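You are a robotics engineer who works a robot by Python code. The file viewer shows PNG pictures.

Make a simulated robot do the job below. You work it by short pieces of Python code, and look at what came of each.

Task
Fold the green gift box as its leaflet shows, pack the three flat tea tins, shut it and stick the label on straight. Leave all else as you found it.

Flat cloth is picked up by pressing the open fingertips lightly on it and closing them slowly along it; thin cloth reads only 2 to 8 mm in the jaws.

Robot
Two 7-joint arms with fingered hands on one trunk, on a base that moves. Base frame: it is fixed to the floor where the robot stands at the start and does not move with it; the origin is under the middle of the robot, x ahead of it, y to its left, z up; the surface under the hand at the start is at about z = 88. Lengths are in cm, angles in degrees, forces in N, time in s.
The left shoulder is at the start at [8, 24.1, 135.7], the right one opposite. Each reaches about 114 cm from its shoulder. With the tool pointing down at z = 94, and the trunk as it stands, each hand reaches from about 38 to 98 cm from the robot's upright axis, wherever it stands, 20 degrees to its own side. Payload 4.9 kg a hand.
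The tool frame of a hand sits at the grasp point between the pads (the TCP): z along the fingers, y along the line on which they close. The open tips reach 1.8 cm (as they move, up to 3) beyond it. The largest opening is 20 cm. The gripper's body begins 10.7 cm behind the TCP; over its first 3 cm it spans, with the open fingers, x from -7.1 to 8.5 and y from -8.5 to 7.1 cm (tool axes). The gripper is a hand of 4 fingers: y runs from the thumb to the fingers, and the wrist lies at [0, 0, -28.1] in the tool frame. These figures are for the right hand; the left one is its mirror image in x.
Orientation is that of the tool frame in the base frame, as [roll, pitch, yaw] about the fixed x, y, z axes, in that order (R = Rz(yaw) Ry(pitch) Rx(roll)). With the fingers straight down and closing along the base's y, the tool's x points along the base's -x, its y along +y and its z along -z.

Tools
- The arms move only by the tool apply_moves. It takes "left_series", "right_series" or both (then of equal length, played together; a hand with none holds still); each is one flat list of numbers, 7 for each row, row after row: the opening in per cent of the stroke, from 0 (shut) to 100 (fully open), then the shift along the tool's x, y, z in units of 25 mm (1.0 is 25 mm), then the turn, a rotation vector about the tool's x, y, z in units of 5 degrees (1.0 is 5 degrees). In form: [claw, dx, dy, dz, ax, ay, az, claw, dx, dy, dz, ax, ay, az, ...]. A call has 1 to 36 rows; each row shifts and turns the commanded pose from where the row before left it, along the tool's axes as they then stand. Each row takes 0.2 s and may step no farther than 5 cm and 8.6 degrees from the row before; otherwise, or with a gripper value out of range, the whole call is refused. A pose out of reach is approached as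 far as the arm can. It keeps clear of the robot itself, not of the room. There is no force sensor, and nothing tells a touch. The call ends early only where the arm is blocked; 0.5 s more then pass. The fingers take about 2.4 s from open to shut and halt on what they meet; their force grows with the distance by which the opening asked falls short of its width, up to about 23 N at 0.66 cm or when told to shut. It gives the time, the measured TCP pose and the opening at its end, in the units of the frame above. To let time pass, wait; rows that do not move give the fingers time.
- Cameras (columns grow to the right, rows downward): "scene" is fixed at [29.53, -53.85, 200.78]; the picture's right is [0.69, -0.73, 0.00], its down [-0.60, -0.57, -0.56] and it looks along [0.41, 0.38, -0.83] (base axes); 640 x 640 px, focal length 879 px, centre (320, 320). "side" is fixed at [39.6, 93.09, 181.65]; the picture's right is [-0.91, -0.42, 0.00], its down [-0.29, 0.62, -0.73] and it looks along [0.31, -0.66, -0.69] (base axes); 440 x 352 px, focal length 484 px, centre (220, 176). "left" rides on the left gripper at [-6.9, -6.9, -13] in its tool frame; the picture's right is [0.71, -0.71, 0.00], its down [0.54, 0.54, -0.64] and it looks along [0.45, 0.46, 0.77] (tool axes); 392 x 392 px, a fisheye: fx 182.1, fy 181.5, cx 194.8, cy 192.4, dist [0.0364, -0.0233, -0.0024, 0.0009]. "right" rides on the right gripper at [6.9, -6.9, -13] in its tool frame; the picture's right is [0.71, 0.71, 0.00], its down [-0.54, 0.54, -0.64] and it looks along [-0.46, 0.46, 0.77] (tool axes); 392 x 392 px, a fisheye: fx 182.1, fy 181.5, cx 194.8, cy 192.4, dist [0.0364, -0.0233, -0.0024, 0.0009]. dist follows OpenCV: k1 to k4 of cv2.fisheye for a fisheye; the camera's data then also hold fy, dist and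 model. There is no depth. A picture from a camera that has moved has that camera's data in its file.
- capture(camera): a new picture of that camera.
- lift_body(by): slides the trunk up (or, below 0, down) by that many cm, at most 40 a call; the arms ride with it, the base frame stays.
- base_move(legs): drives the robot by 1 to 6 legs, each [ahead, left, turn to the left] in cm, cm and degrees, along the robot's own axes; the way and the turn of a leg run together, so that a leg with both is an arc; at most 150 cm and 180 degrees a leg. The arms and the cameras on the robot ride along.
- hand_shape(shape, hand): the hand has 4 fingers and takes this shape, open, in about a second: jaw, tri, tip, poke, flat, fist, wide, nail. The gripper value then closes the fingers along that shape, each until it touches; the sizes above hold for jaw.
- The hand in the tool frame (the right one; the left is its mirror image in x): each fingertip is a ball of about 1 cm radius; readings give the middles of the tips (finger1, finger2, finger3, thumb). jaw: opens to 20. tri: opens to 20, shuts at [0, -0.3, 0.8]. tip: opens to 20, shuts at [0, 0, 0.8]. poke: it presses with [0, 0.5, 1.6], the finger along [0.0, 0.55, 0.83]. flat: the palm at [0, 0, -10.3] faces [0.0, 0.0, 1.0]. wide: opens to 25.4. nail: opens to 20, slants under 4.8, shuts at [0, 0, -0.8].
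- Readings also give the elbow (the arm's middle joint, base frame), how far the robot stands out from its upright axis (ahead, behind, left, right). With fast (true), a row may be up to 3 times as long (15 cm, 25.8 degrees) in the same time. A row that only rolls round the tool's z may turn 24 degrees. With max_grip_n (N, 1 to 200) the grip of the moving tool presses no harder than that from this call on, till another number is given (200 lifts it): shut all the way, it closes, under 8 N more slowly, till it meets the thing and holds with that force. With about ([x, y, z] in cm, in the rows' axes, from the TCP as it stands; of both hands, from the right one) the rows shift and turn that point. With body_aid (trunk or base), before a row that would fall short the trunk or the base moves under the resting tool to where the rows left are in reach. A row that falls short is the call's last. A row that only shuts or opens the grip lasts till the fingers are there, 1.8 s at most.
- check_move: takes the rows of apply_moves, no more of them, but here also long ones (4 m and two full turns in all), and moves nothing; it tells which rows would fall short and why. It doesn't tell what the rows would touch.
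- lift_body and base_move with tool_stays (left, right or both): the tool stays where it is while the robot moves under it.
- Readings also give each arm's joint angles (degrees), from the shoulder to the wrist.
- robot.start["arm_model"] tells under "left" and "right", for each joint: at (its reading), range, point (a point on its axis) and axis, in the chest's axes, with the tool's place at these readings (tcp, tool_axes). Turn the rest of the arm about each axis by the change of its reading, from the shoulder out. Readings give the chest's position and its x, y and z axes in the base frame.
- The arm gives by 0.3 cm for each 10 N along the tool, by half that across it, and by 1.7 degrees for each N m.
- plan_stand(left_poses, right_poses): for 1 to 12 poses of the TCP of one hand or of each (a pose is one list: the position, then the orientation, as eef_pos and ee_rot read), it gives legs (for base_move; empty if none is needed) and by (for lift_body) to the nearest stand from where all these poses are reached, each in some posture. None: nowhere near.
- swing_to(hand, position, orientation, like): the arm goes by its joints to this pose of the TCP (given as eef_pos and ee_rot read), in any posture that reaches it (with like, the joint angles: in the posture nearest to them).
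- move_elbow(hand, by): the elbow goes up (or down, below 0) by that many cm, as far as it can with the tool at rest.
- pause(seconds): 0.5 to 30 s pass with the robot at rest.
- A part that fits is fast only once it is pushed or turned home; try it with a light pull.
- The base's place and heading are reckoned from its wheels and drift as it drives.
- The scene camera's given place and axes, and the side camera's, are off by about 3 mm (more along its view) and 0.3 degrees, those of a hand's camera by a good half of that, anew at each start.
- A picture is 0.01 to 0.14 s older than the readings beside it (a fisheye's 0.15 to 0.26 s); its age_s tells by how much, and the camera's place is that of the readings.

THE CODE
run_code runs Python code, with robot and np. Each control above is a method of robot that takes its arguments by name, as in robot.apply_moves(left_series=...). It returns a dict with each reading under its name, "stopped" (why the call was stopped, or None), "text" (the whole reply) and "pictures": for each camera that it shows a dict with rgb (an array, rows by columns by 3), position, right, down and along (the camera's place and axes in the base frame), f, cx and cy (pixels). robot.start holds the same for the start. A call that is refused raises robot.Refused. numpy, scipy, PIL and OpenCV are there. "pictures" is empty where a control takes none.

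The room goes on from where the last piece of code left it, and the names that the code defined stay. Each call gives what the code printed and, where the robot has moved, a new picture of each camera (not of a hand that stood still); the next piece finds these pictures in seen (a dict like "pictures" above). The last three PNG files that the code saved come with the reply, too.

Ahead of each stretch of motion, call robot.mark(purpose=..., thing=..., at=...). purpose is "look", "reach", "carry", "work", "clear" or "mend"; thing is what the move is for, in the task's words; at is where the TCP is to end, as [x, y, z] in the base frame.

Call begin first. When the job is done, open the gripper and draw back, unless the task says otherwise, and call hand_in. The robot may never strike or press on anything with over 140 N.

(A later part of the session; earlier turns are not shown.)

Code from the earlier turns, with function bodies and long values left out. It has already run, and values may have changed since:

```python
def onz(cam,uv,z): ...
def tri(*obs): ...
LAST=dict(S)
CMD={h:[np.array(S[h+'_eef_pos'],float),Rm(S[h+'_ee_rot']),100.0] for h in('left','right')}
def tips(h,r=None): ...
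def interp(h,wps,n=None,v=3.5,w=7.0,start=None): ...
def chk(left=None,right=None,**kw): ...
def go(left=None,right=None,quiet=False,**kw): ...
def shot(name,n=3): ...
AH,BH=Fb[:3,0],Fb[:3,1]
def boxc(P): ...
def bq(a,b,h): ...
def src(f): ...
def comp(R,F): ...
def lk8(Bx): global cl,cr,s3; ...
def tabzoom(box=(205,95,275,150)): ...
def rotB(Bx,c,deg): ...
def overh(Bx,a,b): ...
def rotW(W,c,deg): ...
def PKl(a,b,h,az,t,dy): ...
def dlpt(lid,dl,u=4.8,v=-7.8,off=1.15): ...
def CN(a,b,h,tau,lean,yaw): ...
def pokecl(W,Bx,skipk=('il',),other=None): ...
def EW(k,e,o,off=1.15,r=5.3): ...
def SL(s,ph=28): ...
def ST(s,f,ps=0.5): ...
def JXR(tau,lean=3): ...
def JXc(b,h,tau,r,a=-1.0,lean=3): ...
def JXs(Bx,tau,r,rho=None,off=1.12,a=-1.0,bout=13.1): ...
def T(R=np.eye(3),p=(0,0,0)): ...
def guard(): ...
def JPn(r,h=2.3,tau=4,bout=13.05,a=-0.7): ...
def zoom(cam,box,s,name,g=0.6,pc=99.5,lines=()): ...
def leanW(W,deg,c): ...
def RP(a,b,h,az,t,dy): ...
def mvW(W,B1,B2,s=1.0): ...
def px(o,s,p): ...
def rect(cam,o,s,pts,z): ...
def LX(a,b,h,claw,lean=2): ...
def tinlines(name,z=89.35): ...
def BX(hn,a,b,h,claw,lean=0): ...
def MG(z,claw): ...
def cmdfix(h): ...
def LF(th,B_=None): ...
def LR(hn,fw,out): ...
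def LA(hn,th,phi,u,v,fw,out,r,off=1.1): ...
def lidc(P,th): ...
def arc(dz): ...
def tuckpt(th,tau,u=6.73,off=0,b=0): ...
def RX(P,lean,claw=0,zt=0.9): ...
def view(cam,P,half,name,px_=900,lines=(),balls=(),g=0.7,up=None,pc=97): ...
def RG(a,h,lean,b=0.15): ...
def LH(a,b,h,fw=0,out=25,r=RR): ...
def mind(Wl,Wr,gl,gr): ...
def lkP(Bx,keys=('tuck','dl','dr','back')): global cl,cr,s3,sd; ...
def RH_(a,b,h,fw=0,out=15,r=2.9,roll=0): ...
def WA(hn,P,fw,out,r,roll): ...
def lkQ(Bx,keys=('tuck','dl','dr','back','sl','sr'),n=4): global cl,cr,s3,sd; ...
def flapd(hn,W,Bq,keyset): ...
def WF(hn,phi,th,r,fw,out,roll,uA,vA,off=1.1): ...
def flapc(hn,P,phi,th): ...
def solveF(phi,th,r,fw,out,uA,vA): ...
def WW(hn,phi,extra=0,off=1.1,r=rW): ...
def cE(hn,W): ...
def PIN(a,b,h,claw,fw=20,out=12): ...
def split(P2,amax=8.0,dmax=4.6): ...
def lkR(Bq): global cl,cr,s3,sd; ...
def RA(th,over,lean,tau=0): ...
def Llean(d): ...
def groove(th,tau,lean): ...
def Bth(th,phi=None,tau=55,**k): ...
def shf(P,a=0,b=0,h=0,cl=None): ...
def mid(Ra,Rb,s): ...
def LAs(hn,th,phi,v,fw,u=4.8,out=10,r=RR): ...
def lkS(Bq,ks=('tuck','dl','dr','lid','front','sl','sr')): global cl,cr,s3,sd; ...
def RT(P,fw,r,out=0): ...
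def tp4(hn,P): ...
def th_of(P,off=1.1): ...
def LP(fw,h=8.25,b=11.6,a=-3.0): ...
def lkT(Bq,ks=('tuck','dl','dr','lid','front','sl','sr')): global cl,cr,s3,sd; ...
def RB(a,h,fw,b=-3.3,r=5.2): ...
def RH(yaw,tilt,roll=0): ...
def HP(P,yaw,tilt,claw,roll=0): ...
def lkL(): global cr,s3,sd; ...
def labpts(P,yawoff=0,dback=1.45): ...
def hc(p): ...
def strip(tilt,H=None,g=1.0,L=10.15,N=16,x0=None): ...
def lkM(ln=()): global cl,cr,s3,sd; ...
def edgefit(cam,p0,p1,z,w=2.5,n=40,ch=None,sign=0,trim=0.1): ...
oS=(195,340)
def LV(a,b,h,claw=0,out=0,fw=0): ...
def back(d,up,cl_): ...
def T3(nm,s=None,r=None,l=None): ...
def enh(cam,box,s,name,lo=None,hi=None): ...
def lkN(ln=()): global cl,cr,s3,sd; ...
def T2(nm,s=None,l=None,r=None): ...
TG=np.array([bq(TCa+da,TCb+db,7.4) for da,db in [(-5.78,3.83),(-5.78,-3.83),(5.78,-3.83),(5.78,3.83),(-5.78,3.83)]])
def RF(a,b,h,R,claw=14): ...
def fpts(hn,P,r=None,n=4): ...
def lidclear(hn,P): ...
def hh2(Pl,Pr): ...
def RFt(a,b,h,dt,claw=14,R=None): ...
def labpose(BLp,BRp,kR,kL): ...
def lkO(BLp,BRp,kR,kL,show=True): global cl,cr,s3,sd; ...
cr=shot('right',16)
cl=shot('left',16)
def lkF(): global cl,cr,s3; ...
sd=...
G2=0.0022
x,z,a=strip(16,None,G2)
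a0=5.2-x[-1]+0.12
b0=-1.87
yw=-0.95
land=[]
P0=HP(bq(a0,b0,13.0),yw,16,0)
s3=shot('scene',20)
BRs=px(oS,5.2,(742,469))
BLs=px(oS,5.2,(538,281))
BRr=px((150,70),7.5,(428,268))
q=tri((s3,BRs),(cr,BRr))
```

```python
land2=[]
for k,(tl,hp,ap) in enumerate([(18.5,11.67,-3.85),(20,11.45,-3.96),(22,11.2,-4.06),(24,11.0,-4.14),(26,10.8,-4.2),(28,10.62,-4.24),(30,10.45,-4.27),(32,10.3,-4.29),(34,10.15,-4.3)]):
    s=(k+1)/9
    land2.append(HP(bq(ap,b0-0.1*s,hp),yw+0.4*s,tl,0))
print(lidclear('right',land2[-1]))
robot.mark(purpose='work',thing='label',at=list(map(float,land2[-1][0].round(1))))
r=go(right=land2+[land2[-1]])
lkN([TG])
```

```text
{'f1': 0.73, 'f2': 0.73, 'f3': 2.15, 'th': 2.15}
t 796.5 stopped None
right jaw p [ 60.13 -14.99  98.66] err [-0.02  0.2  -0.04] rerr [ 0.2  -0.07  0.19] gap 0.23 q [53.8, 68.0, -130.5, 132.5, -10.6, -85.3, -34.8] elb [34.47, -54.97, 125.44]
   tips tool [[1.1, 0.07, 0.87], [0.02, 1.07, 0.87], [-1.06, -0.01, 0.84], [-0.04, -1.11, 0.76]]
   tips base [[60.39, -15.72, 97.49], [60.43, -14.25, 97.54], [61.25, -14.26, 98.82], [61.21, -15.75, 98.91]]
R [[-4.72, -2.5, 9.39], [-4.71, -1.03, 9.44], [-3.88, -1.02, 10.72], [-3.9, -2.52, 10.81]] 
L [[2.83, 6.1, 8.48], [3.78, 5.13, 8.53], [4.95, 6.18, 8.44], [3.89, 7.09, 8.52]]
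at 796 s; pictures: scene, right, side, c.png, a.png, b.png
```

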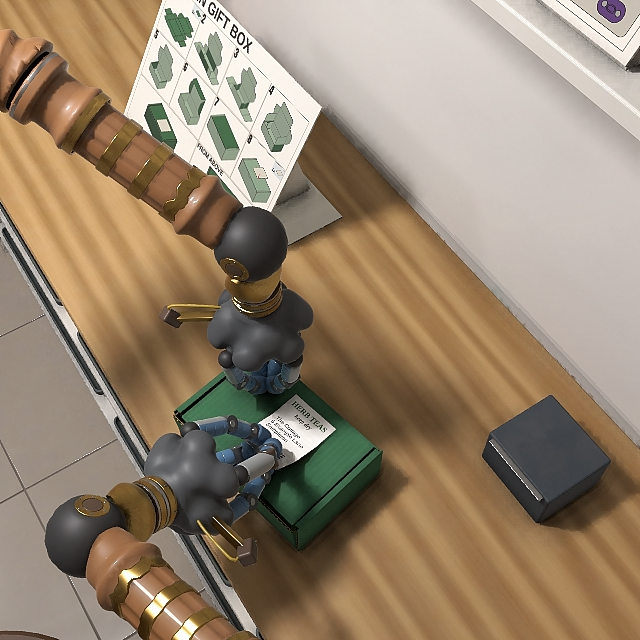

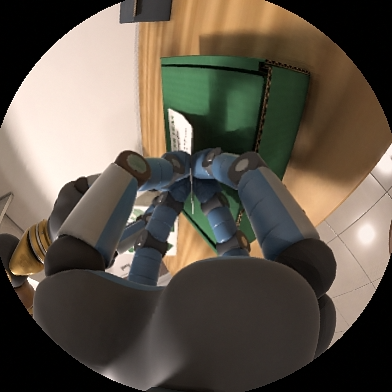

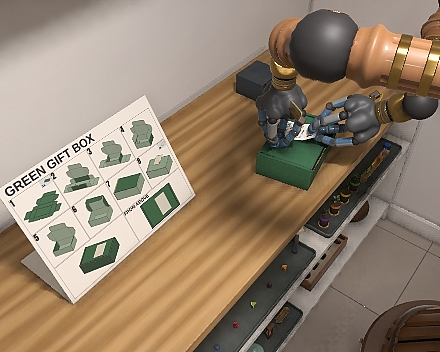

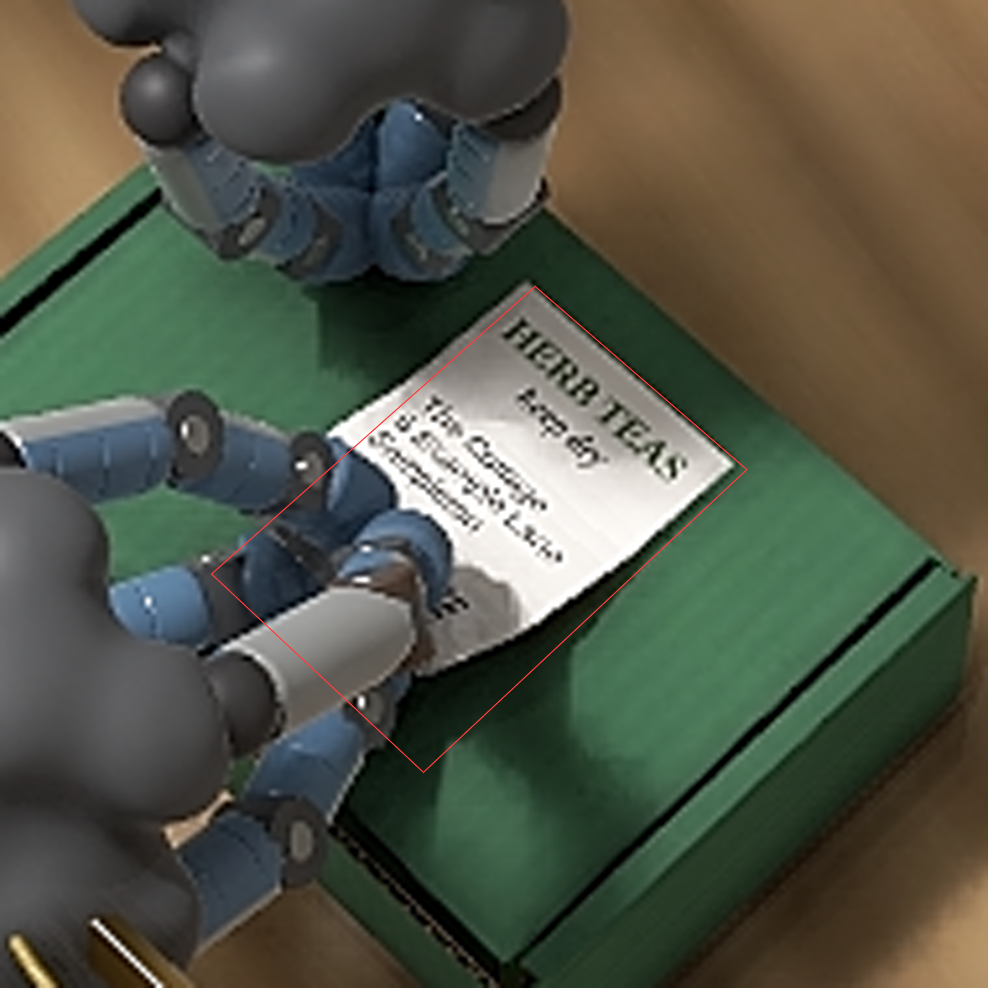

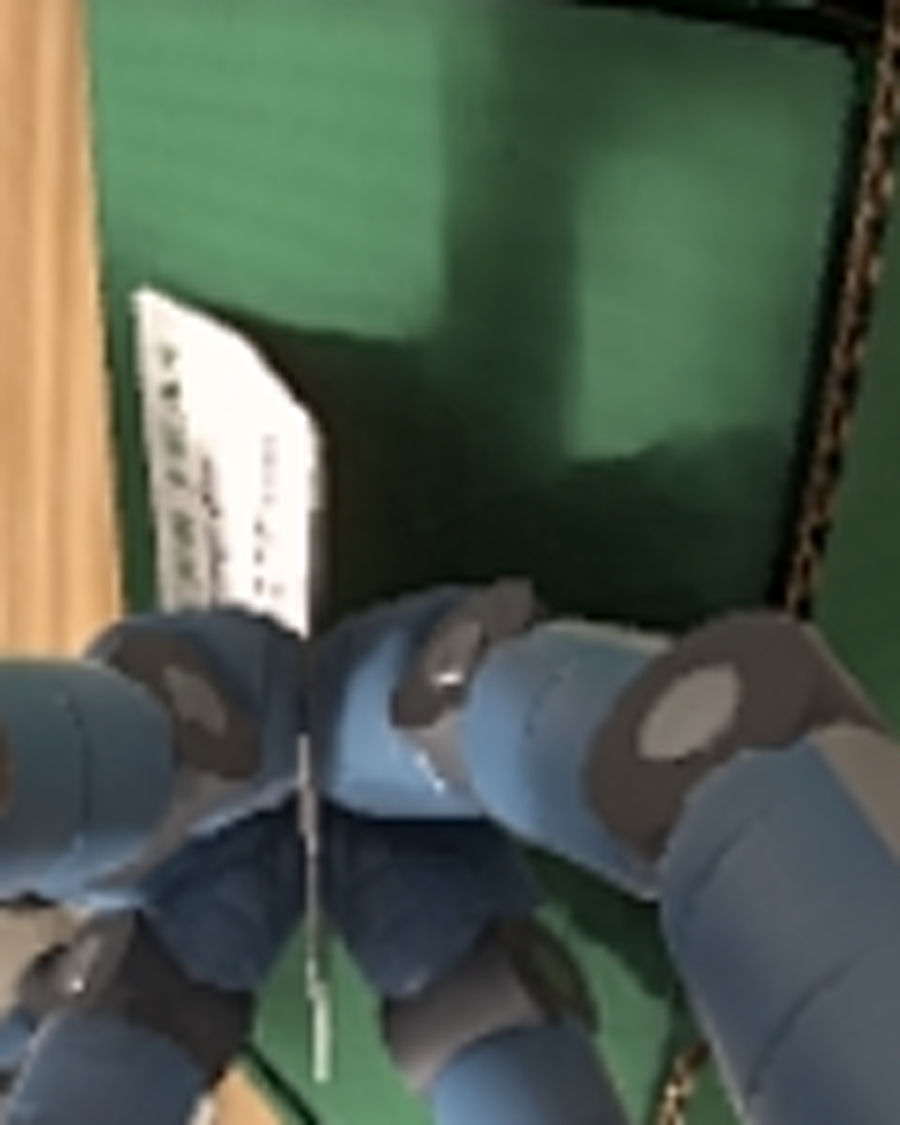

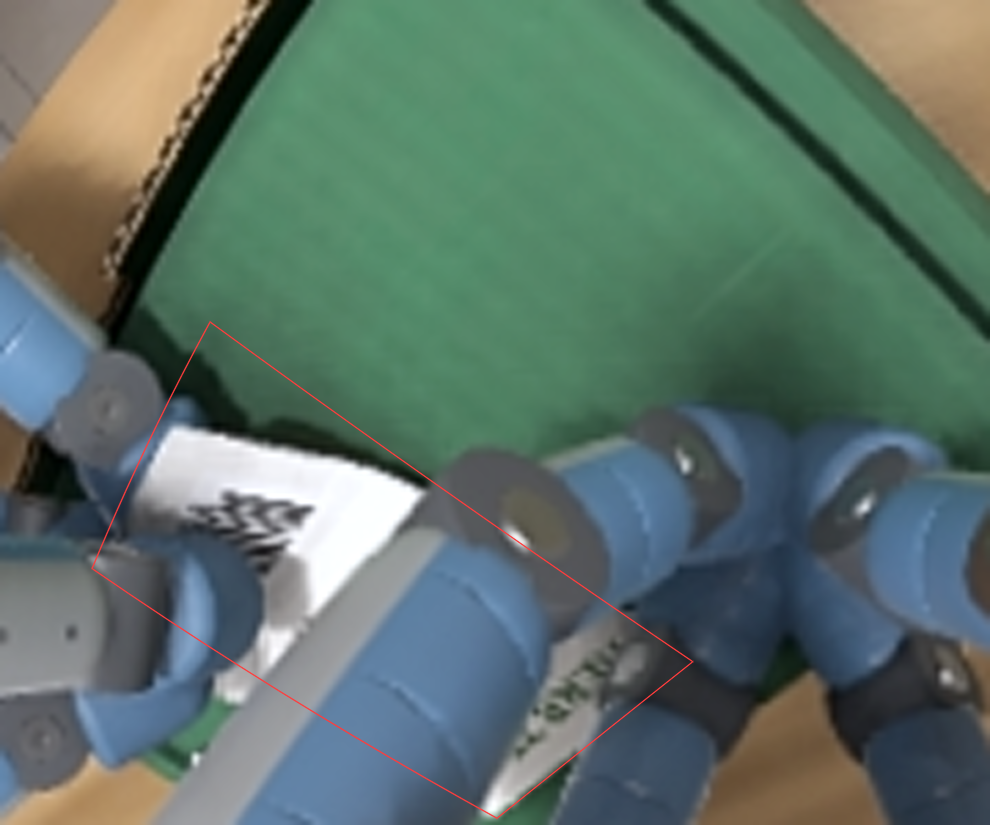

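```python
s3=shot('scene',20)
E=labpose((528,282),(735,462),(635,556),(425,368))
print(boxc(onz(s3,px(oS,5.2,(528,282)),95.6)).round(2),boxc(onz(s3,px(oS,5.2,(735,462)),95.6)).round(2))
print('lid back',edgefit(s3,px(oS,5.2,(930,553)),px(oS,5.2,(720,367)),95.5,ch=(1,-1,0)))
p0=px((150,70),7.5,(135,295)); p1=px((150,70),7.5,(163,600))
print('right cam far edge',edgefit(cr,p0,p1,95.9,w=2))
p0=px((150,70),7.5,(85,10)); p1=px((150,70),7.5,(124,600))
print('right cam lid back',edgefit(cr,p0,p1,95.85,w=2.5))
```

```text
far (np.float64(88.86013304646367), array([ 5.24, -2.09,  7.45]), 0.007) 
right (np.float64(-2.657934028022741), array([ 3.43, -5.79,  7.45]), 0.007) 
left (np.float64(-2.8123562567244926), array([3.47, 1.81, 7.45]), 0.008)
[5.28 1.69 7.5 ] [ 5.26 -5.83  7.5 ]
lid back (np.float64(88.34895437074167), array([ 7.09, -7.38,  7.4 ]), 0.004)
right cam far edge (np.float64(92.34315684322925), array([ 5.17, -3.2 ,  7.8 ]), 0.055)
right cam lid back (np.float64(88.02092611452191), array([ 6.83, -5.42,  7.75]), 0.059)
at 796 s; pictures: none, as the robot has not moved
```

```python
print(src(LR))
PR=[np.array(LAST['right_eef_pos']),CMD['right'][1],0]
for fw in (-10,-5,0,5,10):
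    print(fw,[hh2(LV(a_,-2.1,8.25,0,0,fw),PR) for a_ in (3.4,3.7,4.0)],[hh2(LV(3.8,b_,9.8,0,0,fw),PR) for b_ in (4,2,1,0,-1,-2.1)])
```

```text
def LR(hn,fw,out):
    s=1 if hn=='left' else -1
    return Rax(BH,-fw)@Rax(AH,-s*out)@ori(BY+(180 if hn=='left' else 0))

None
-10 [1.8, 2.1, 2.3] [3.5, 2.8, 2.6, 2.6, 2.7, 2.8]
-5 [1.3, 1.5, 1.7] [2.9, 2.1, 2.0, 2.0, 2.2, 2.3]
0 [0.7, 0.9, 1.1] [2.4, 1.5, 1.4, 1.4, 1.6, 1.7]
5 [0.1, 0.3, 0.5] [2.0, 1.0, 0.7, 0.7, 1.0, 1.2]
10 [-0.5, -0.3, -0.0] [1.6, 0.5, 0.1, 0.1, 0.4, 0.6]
at 796 s; pictures: none, as the robot has not moved
```

```python
wps=[LV(3.8,5.9,9.5,0,0,-1),LV(3.8,4.0,10.0,0,0,-3),LV(3.8,-0.8,10.0,0,0,-3),LV(3.8,-2.1,9.4,0,0,-2)]
pl=interp('left',wps,v=1.6)+[LV(3.8,-2.1,h_,0,0,-2) for h_ in (9.0,8.65,8.4,8.22,8.22,8.22)]
print(len(pl),min(hh2(P,PR) for P in pl)); t=chk(left=pl)['text']; print(t[:60])
if 'every row' in t:
    robot.mark(purpose='work',thing='label',at=list(map(float,pl[-1][0].round(1))))
    r=go(left=pl)
    lkN([TG])
```

```text
14 1.2
every row is in reach
left fingertips at the last pose, as now bent (base frame): [[67.9, -15.4, 96.3], [68.9, -16.4, 96.3], [70.0, -15.4, 96.2], [69.0, -14.4, 96.3]]
every row is in reach
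left fingertips at the last pose, as n
t 799.3 stopped None
left jaw p [ 68.97 -15.32  97.68] err [0.03 0.15 0.56] rerr [-0.61 -0.79 -0.08] gap 0.0 q [-2.2, 91.7, -119.0, 71.1, 103.2, -63.1, -21.8] elb [52.49, 18.66, 143.69]
   tips tool [[-1.08, -0.01, 0.98], [-0.12, 0.95, 0.95], [1.04, -0.11, 1.04], [-0.02, -1.01, 0.94]]
   tips base [[67.87, -15.3, 96.72], [68.81, -16.28, 96.74], [69.99, -15.24, 96.62], [68.95, -14.32, 96.73]]
R [[-4.65, -2.59, 9.33], [-4.53, -1.03, 9.44], [-3.72, -1.09, 10.76], [-3.83, -2.61, 10.76]] 
L [[2.75, -1.95, 8.62], [3.71, -2.91, 8.64], [4.87, -1.86, 8.52], [3.82, -0.95, 8.63]]
at 799 s; pictures: scene, left, side, c.png, a.png, b.png
```

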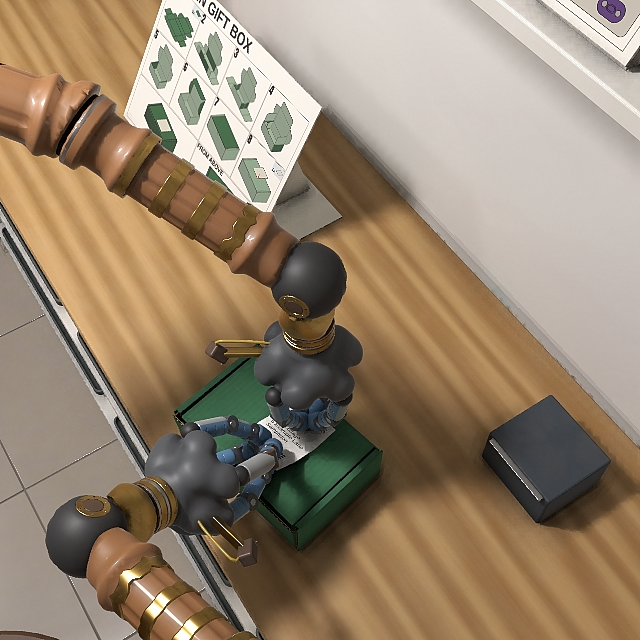

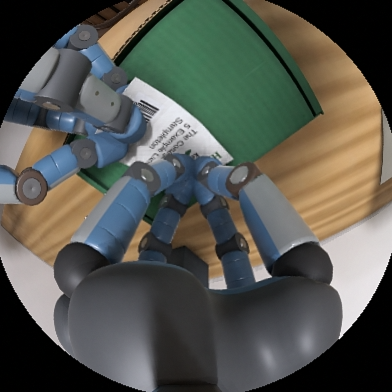

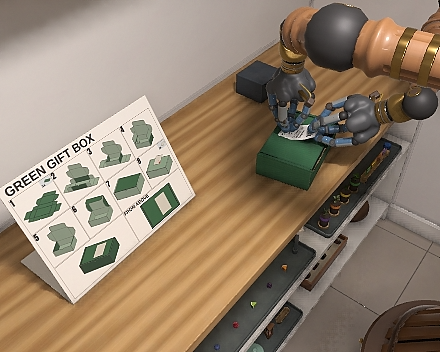

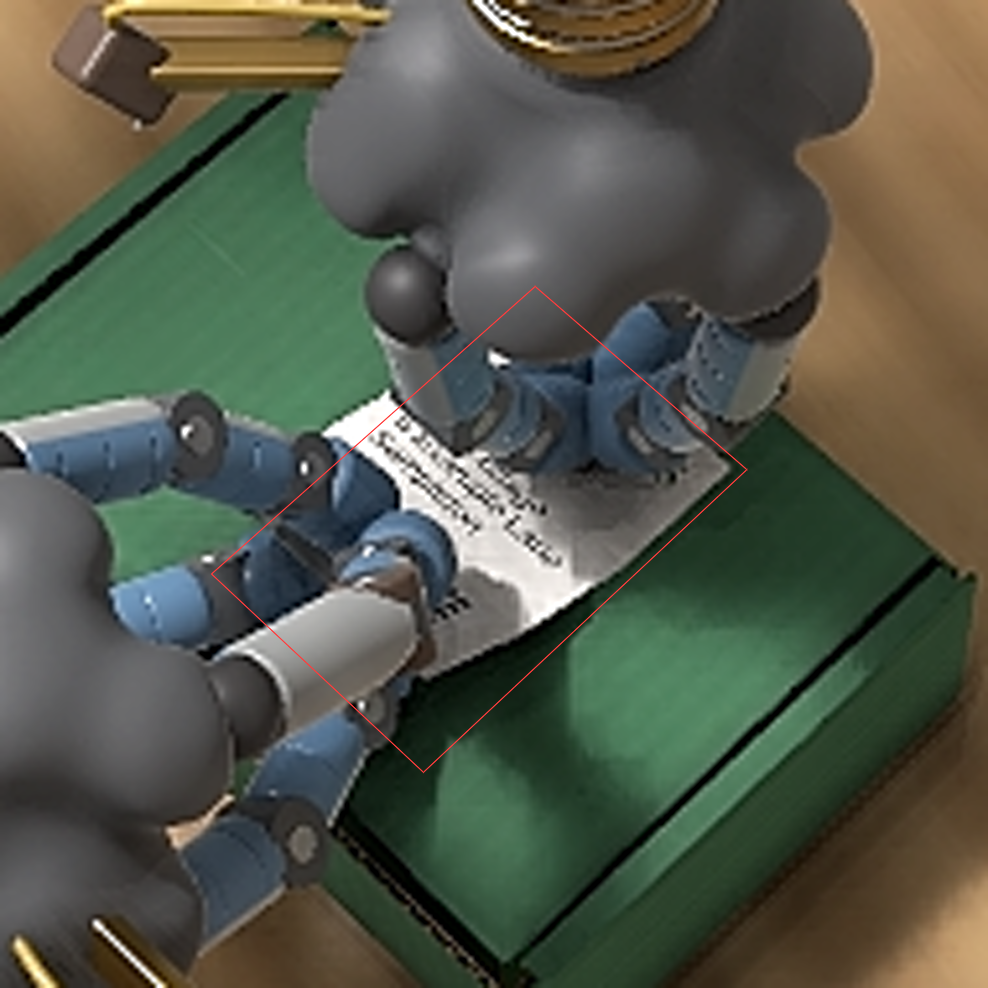

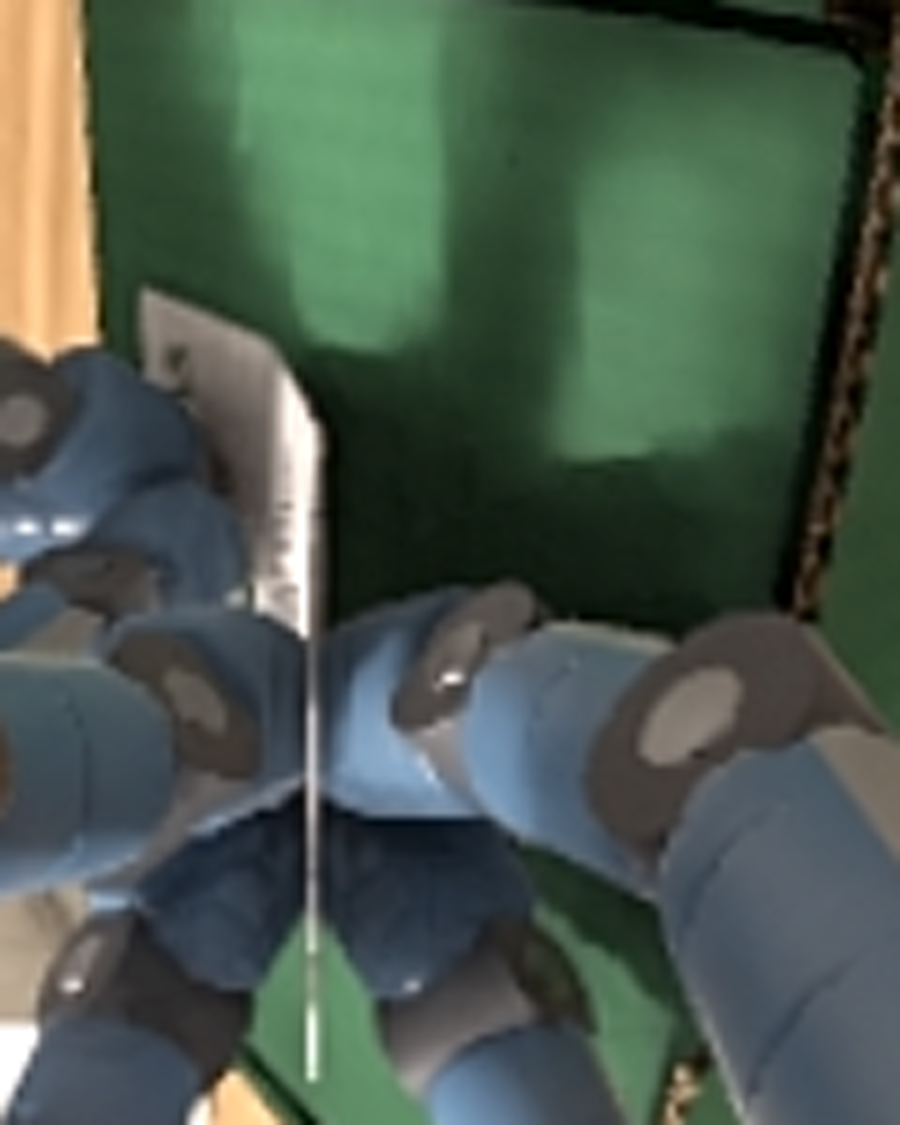

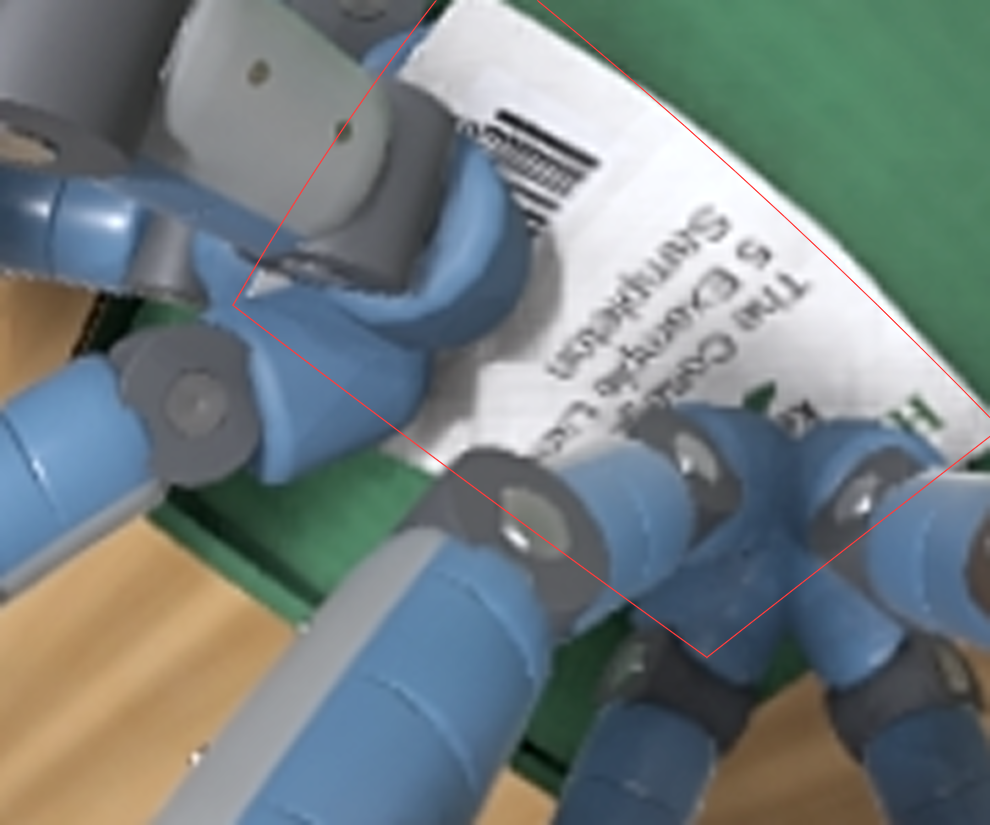

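```python
Po=shf(CMD['right'],0,0,0.15,10); print(lidclear('right',Po),hh2(CMD['left'],Po))
robot.mark(purpose='clear',thing='label',at=list(map(float,Po[0].round(1))))
r=go(right=[Po]*4)
lkF()
```

```text
{'f1': 0.36, 'f2': 0.36, 'f3': 2.89, 'th': 2.89} 0.9
t 800.6 stopped None
right jaw p [ 60.3  -15.32  98.78] err [ 0.15 -0.13 -0.07] rerr [ 0.08 -0.09 -0.06] gap 2.21 q [53.9, 68.1, -130.4, 132.5, -10.6, -85.3, -34.8] elb [34.48, -55.03, 125.42]
   tips tool [[2.3, 0.02, 0.81], [0.09, 2.45, 0.77], [-2.01, -0.03, 0.92], [0.04, -2.01, 0.77]]
   tips base [[60.04, -16.93, 96.96], [59.95, -13.64, 96.86], [61.88, -13.94, 99.47], [61.7, -16.79, 99.5]]
R [[-5.05, -3.72, 8.86], [-5.19, -0.44, 8.76], [-3.26, -0.69, 11.37], [-3.39, -3.55, 11.4]] 
L [ 3.78 -1.92  8.6 ]
at 801 s; pictures: scene, right, side, c.png, b.png, a.png
```

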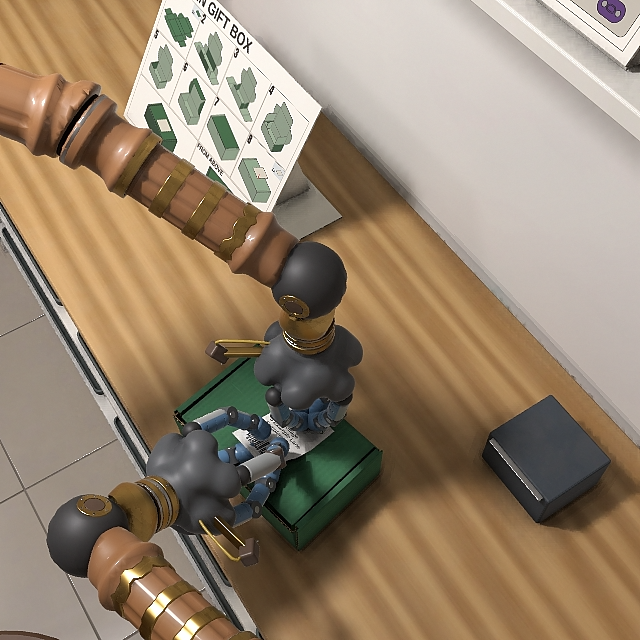

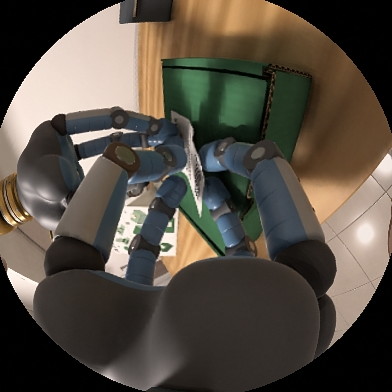

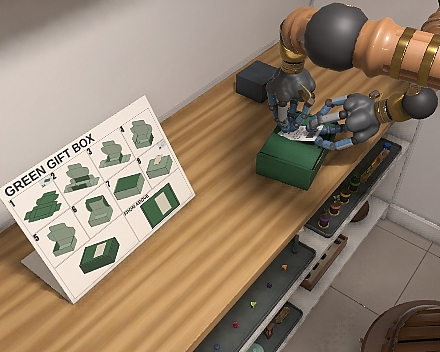

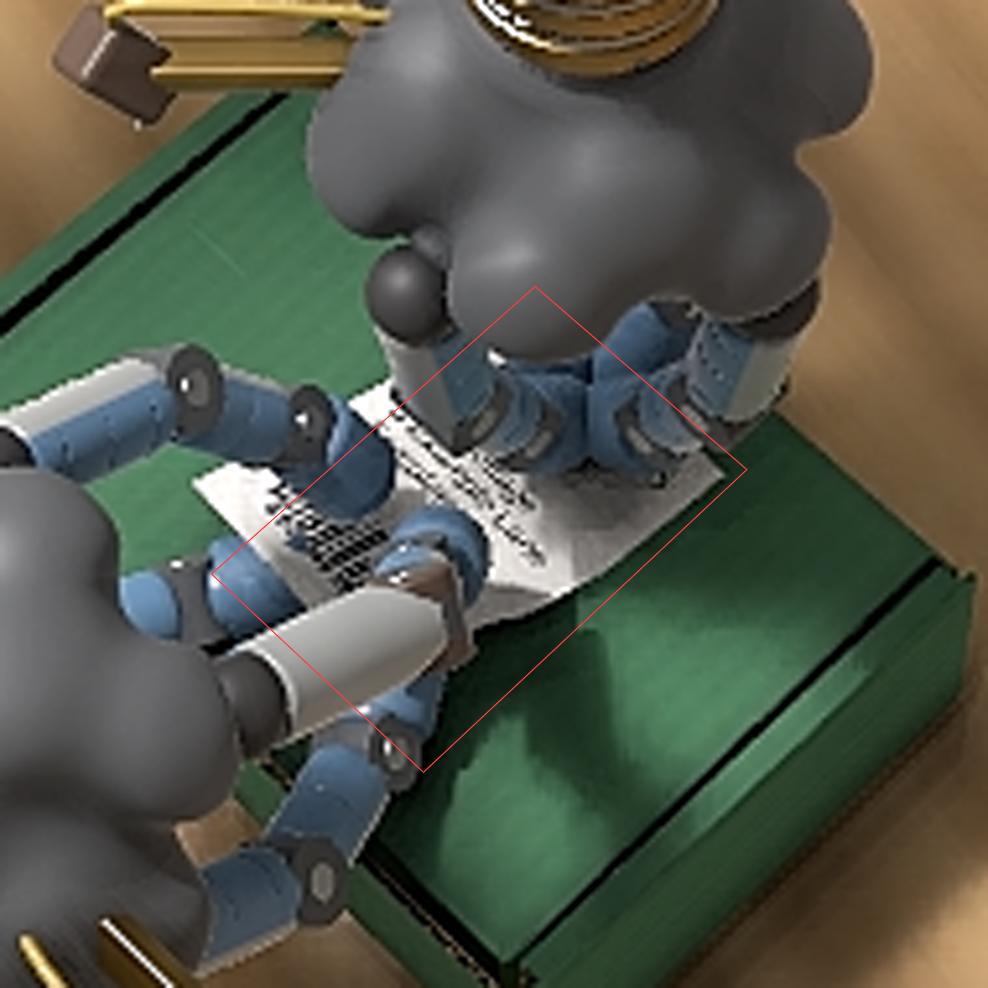

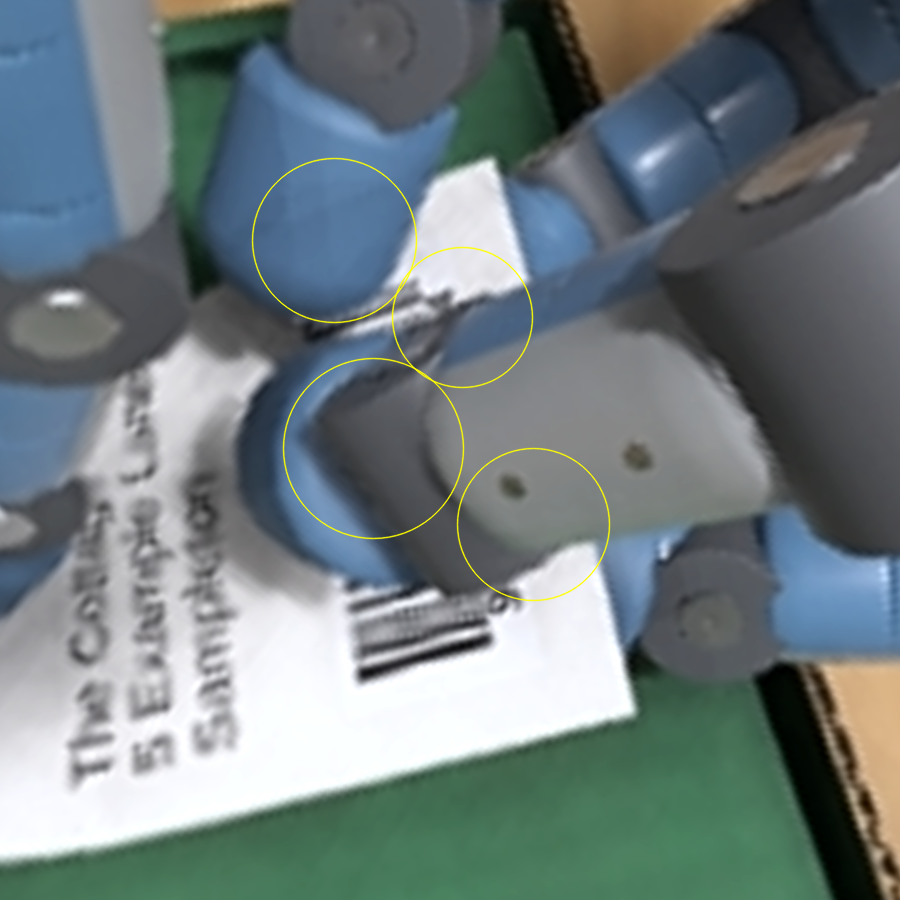

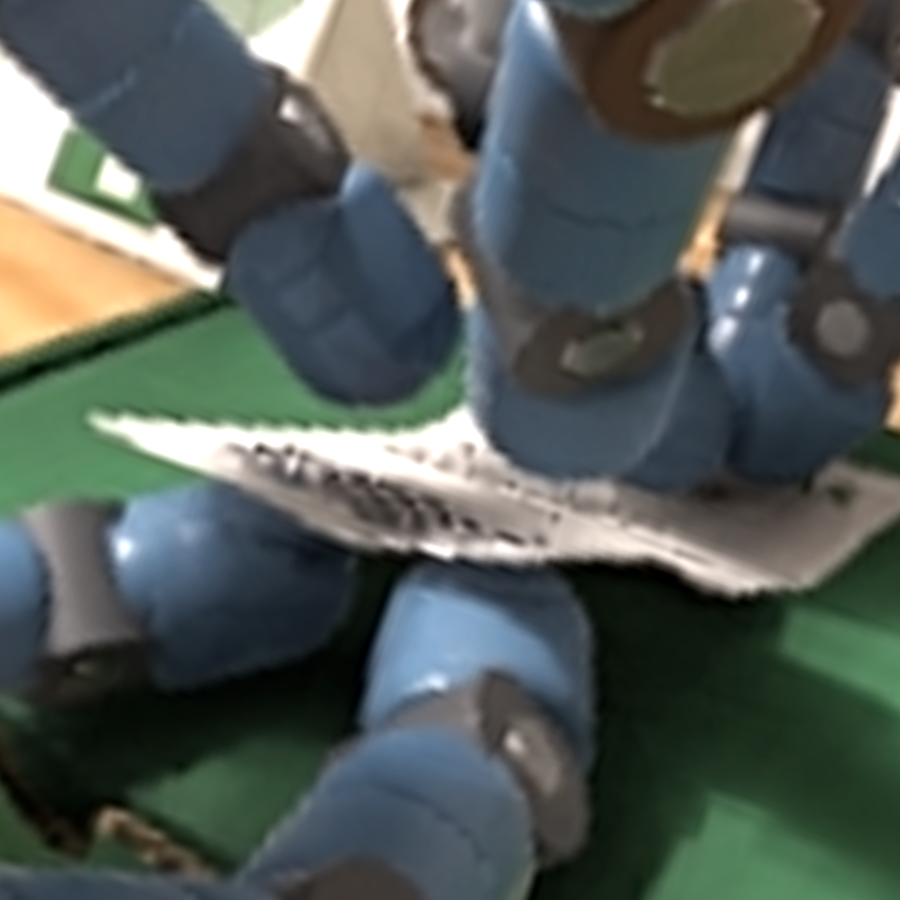

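```python
mp=np.mean(tips('right'),0)
mL=view(cl,mp+1.0*BH,5.5,'b.png',balls=tips('right'),g=1.0); mR=view(cr,mp+1.5*AH,6,'a.png',g=1.0)
FL=tri((s3,px(oS,5.2,(191,484))),(cl,mL((635,715))),(cr,mR((88,418)))); print('FL',boxc(FL[0]).round(2),FL[1])
for z in (97.5,98,98.5): print('FR',z,boxc(onz(cl,mL((495,158)),z)).round(2))
print('BR',boxc(onz(s3,px(oS,5.2,(722,478)),95.6)).round(2))
print(edgefit(s3,px(oS,5.2,(610,570)),px(oS,5.2,(722,478)),95.55,trim=0.15,n=20))
print('lid back',edgefit(s3,px(oS,5.2,(930,553)),px(oS,5.2,(780,420)),95.5,ch=(1,-1,0)))
print('lid right gap',edgefit(s3,px(oS,5.2,(540,943)),px(oS,5.2,(932,560)),95.45,w=2,sign=-1))
view(cl,bq(0,-2,8),10,'c.png',lines=[TG],g=1.0); view(cr,bq(0,-4,8),8,'a.png',lines=[TG],g=1.0); zoom(sd,(270,100,350,170),12,'b.png',g=1.0)
```

```text
FL [-5.4   2.49 10.15] [0.24490112466682087, 0.07237167744760102, 0.2821970978758271]
FR 97.5 [-6.12 -5.98  9.4 ]
FR 98 [-5.99 -5.56  9.9 ]
FR 98.5 [-5.86 -5.14 10.4 ]
BR [ 4.7 -5.9  7.5]
(np.float64(-5.370692714246439), array([ 2.79, -5.74,  7.45]), 0.005)
lid back (np.float64(88.26569278566839), array([ 7.06, -8.45,  7.4 ]), 0.006)
lid right gap (np.float64(-1.3384668280270742), array([ -0.38, -11.12,   7.35]), 0.012)
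at 801 s; pictures: c.png, a.png, b.png
```

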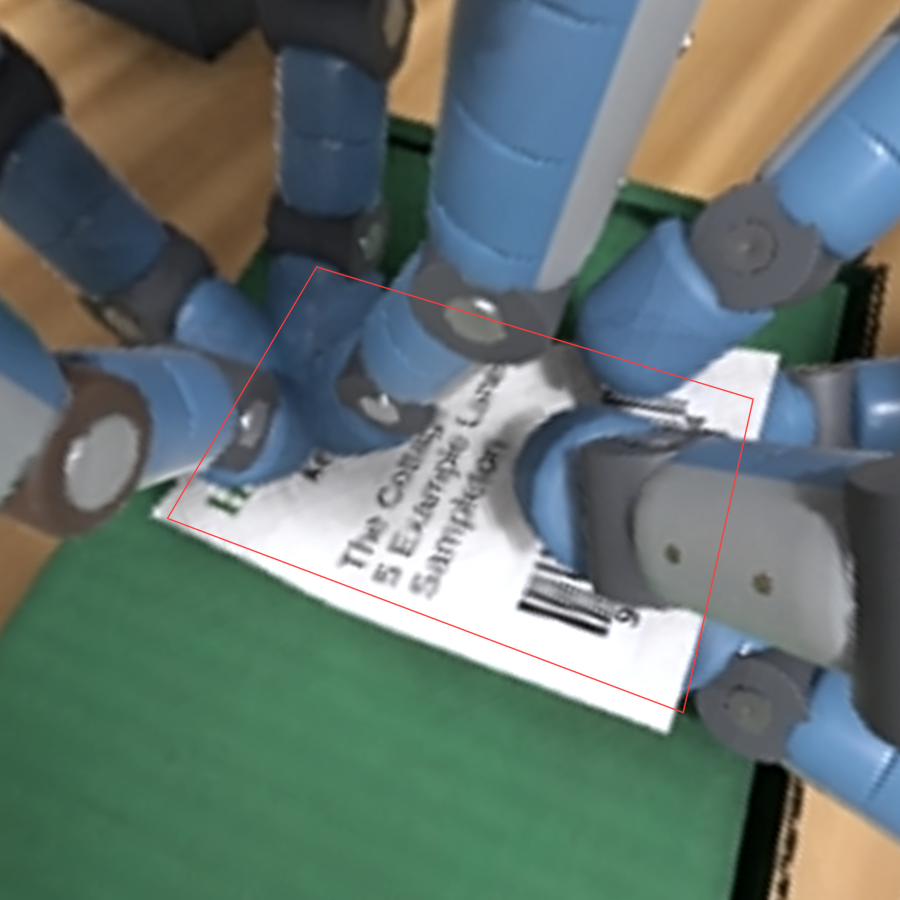

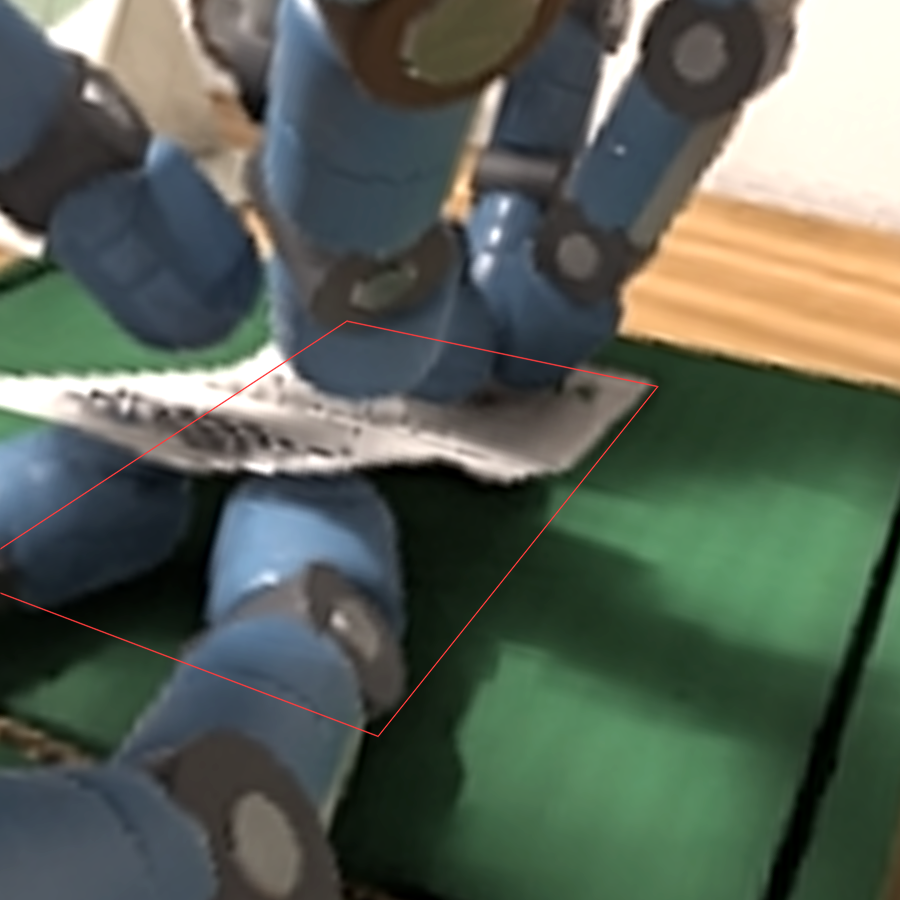

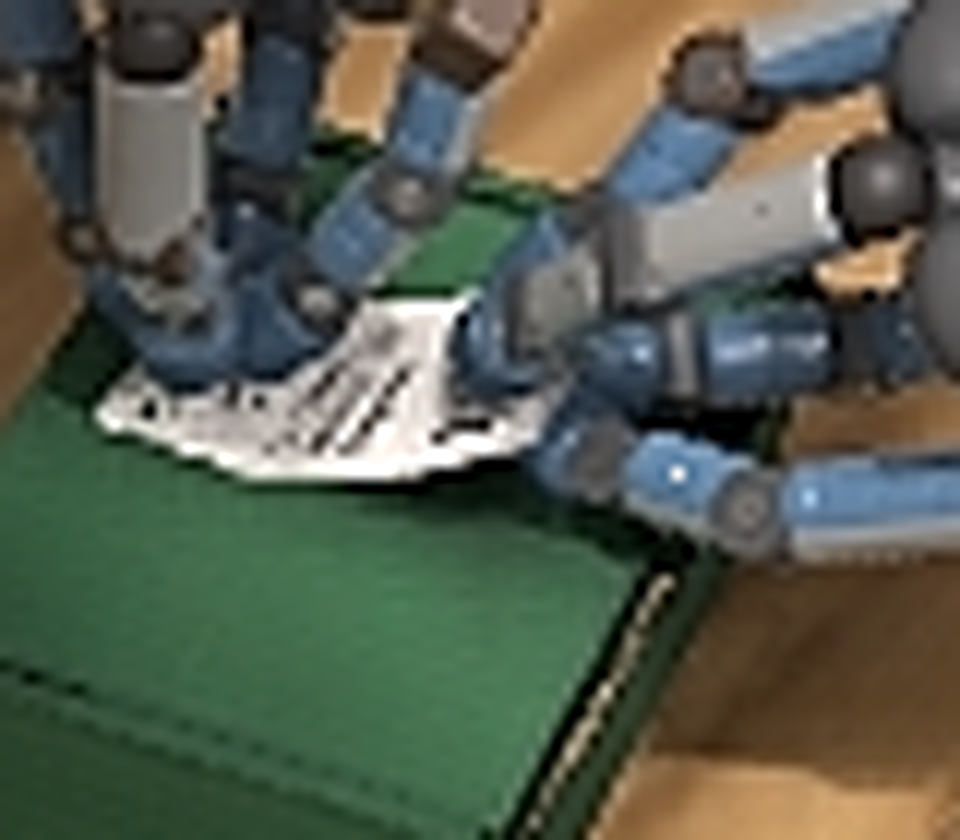

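```python
s3=shot('scene',24); cr=shot('right',16); cl=shot('left',16); sd=shot('side',16)
zoom(s3,(225,400,345,490),8,'c.png',g=0.9)
zoom(cr,(160,100,240,230),8,'a.png',g=1.0)
zoom(cl,(95,65,245,200),7,'b.png',g=1.1)
```

```text
at 801 s; pictures: c.png, a.png, b.png
```

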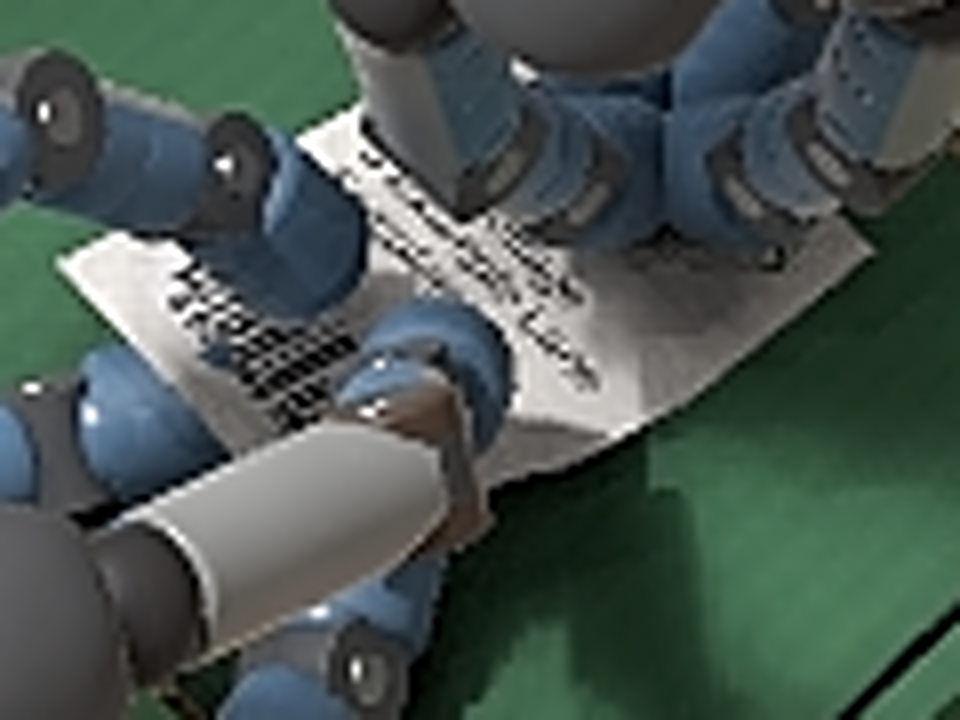

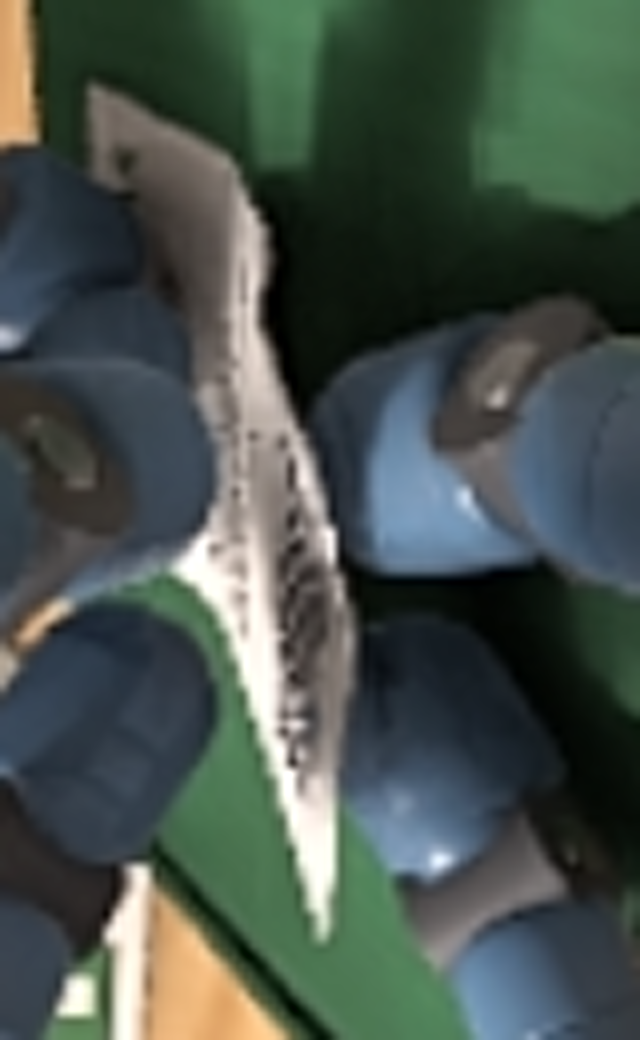

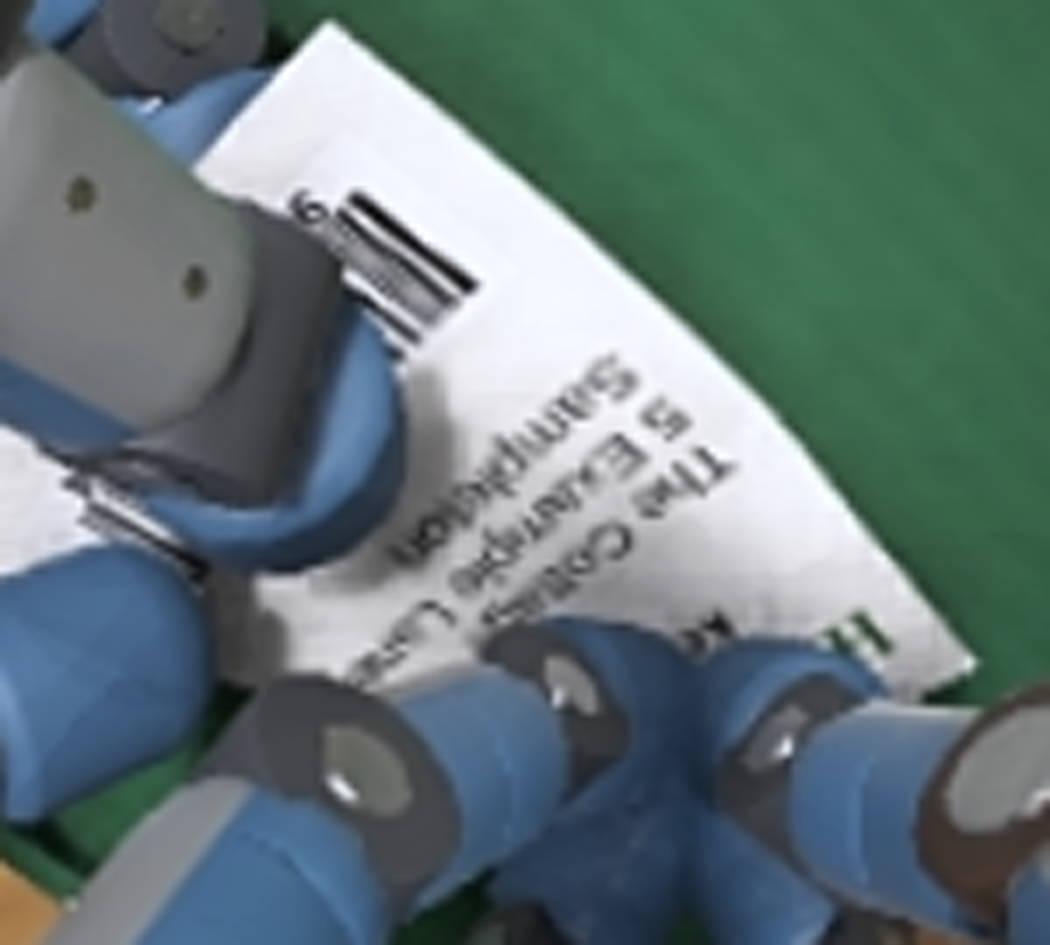

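```python
P0=[CMD['right'][0].copy(),CMD['right'][1],CMD['right'][2]]
pr=[shf(P0,0.05*s,-0.7*s,0) for s in (0.25,0.5,0.75,1,1,1)]
robot.mark(purpose='mend',thing='label',at=list(map(float,pr[-1][0].round(1))))
r=go(right=pr)
def lkP():
    global s3,cr,cl
    s3=shot('scene',16); cr=shot('right',10); cl=shot('left',10)
    print('R',[boxc(p).round(2).tolist() for p in tips('right')],'\nL',boxc(np.mean(tips('left'),0)).round(2))
    zoom(s3,(195,340,385,530),5.2,'c.png',lines=[TG],g=0.9); zoom(cr,(160,100,240,230),8,'a.png',g=1.0); zoom(cl,(95,65,245,200),7,'b.png',g=1.1)
lkP()
```

```text
t 802.0 stopped None
right jaw p [ 60.2  -15.98  98.84] err [ 0.01 -0.09 -0.01] rerr [0.24 0.   0.25] gap 1.96 q [54.8, 68.8, -131.0, 132.9, -10.7, -84.4, -34.6] elb [34.27, -55.84, 125.93]
   tips tool [[2.05, -0.06, 0.74], [-0.06, 1.93, 0.8], [-2.01, -0.03, 0.92], [0.04, -2.01, 0.77]]
   tips base [[60.02, -17.46, 97.25], [60.13, -14.57, 97.3], [61.78, -14.59, 99.53], [61.61, -17.44, 99.56]]
R [[-5.06, -4.25, 9.15], [-5.0, -1.35, 9.2], [-3.35, -1.35, 11.43], [-3.47, -4.2, 11.46]] 
L [ 3.79 -1.92  8.6 ]
at 802 s; pictures: scene, right, side, c.png, a.png, b.png
```

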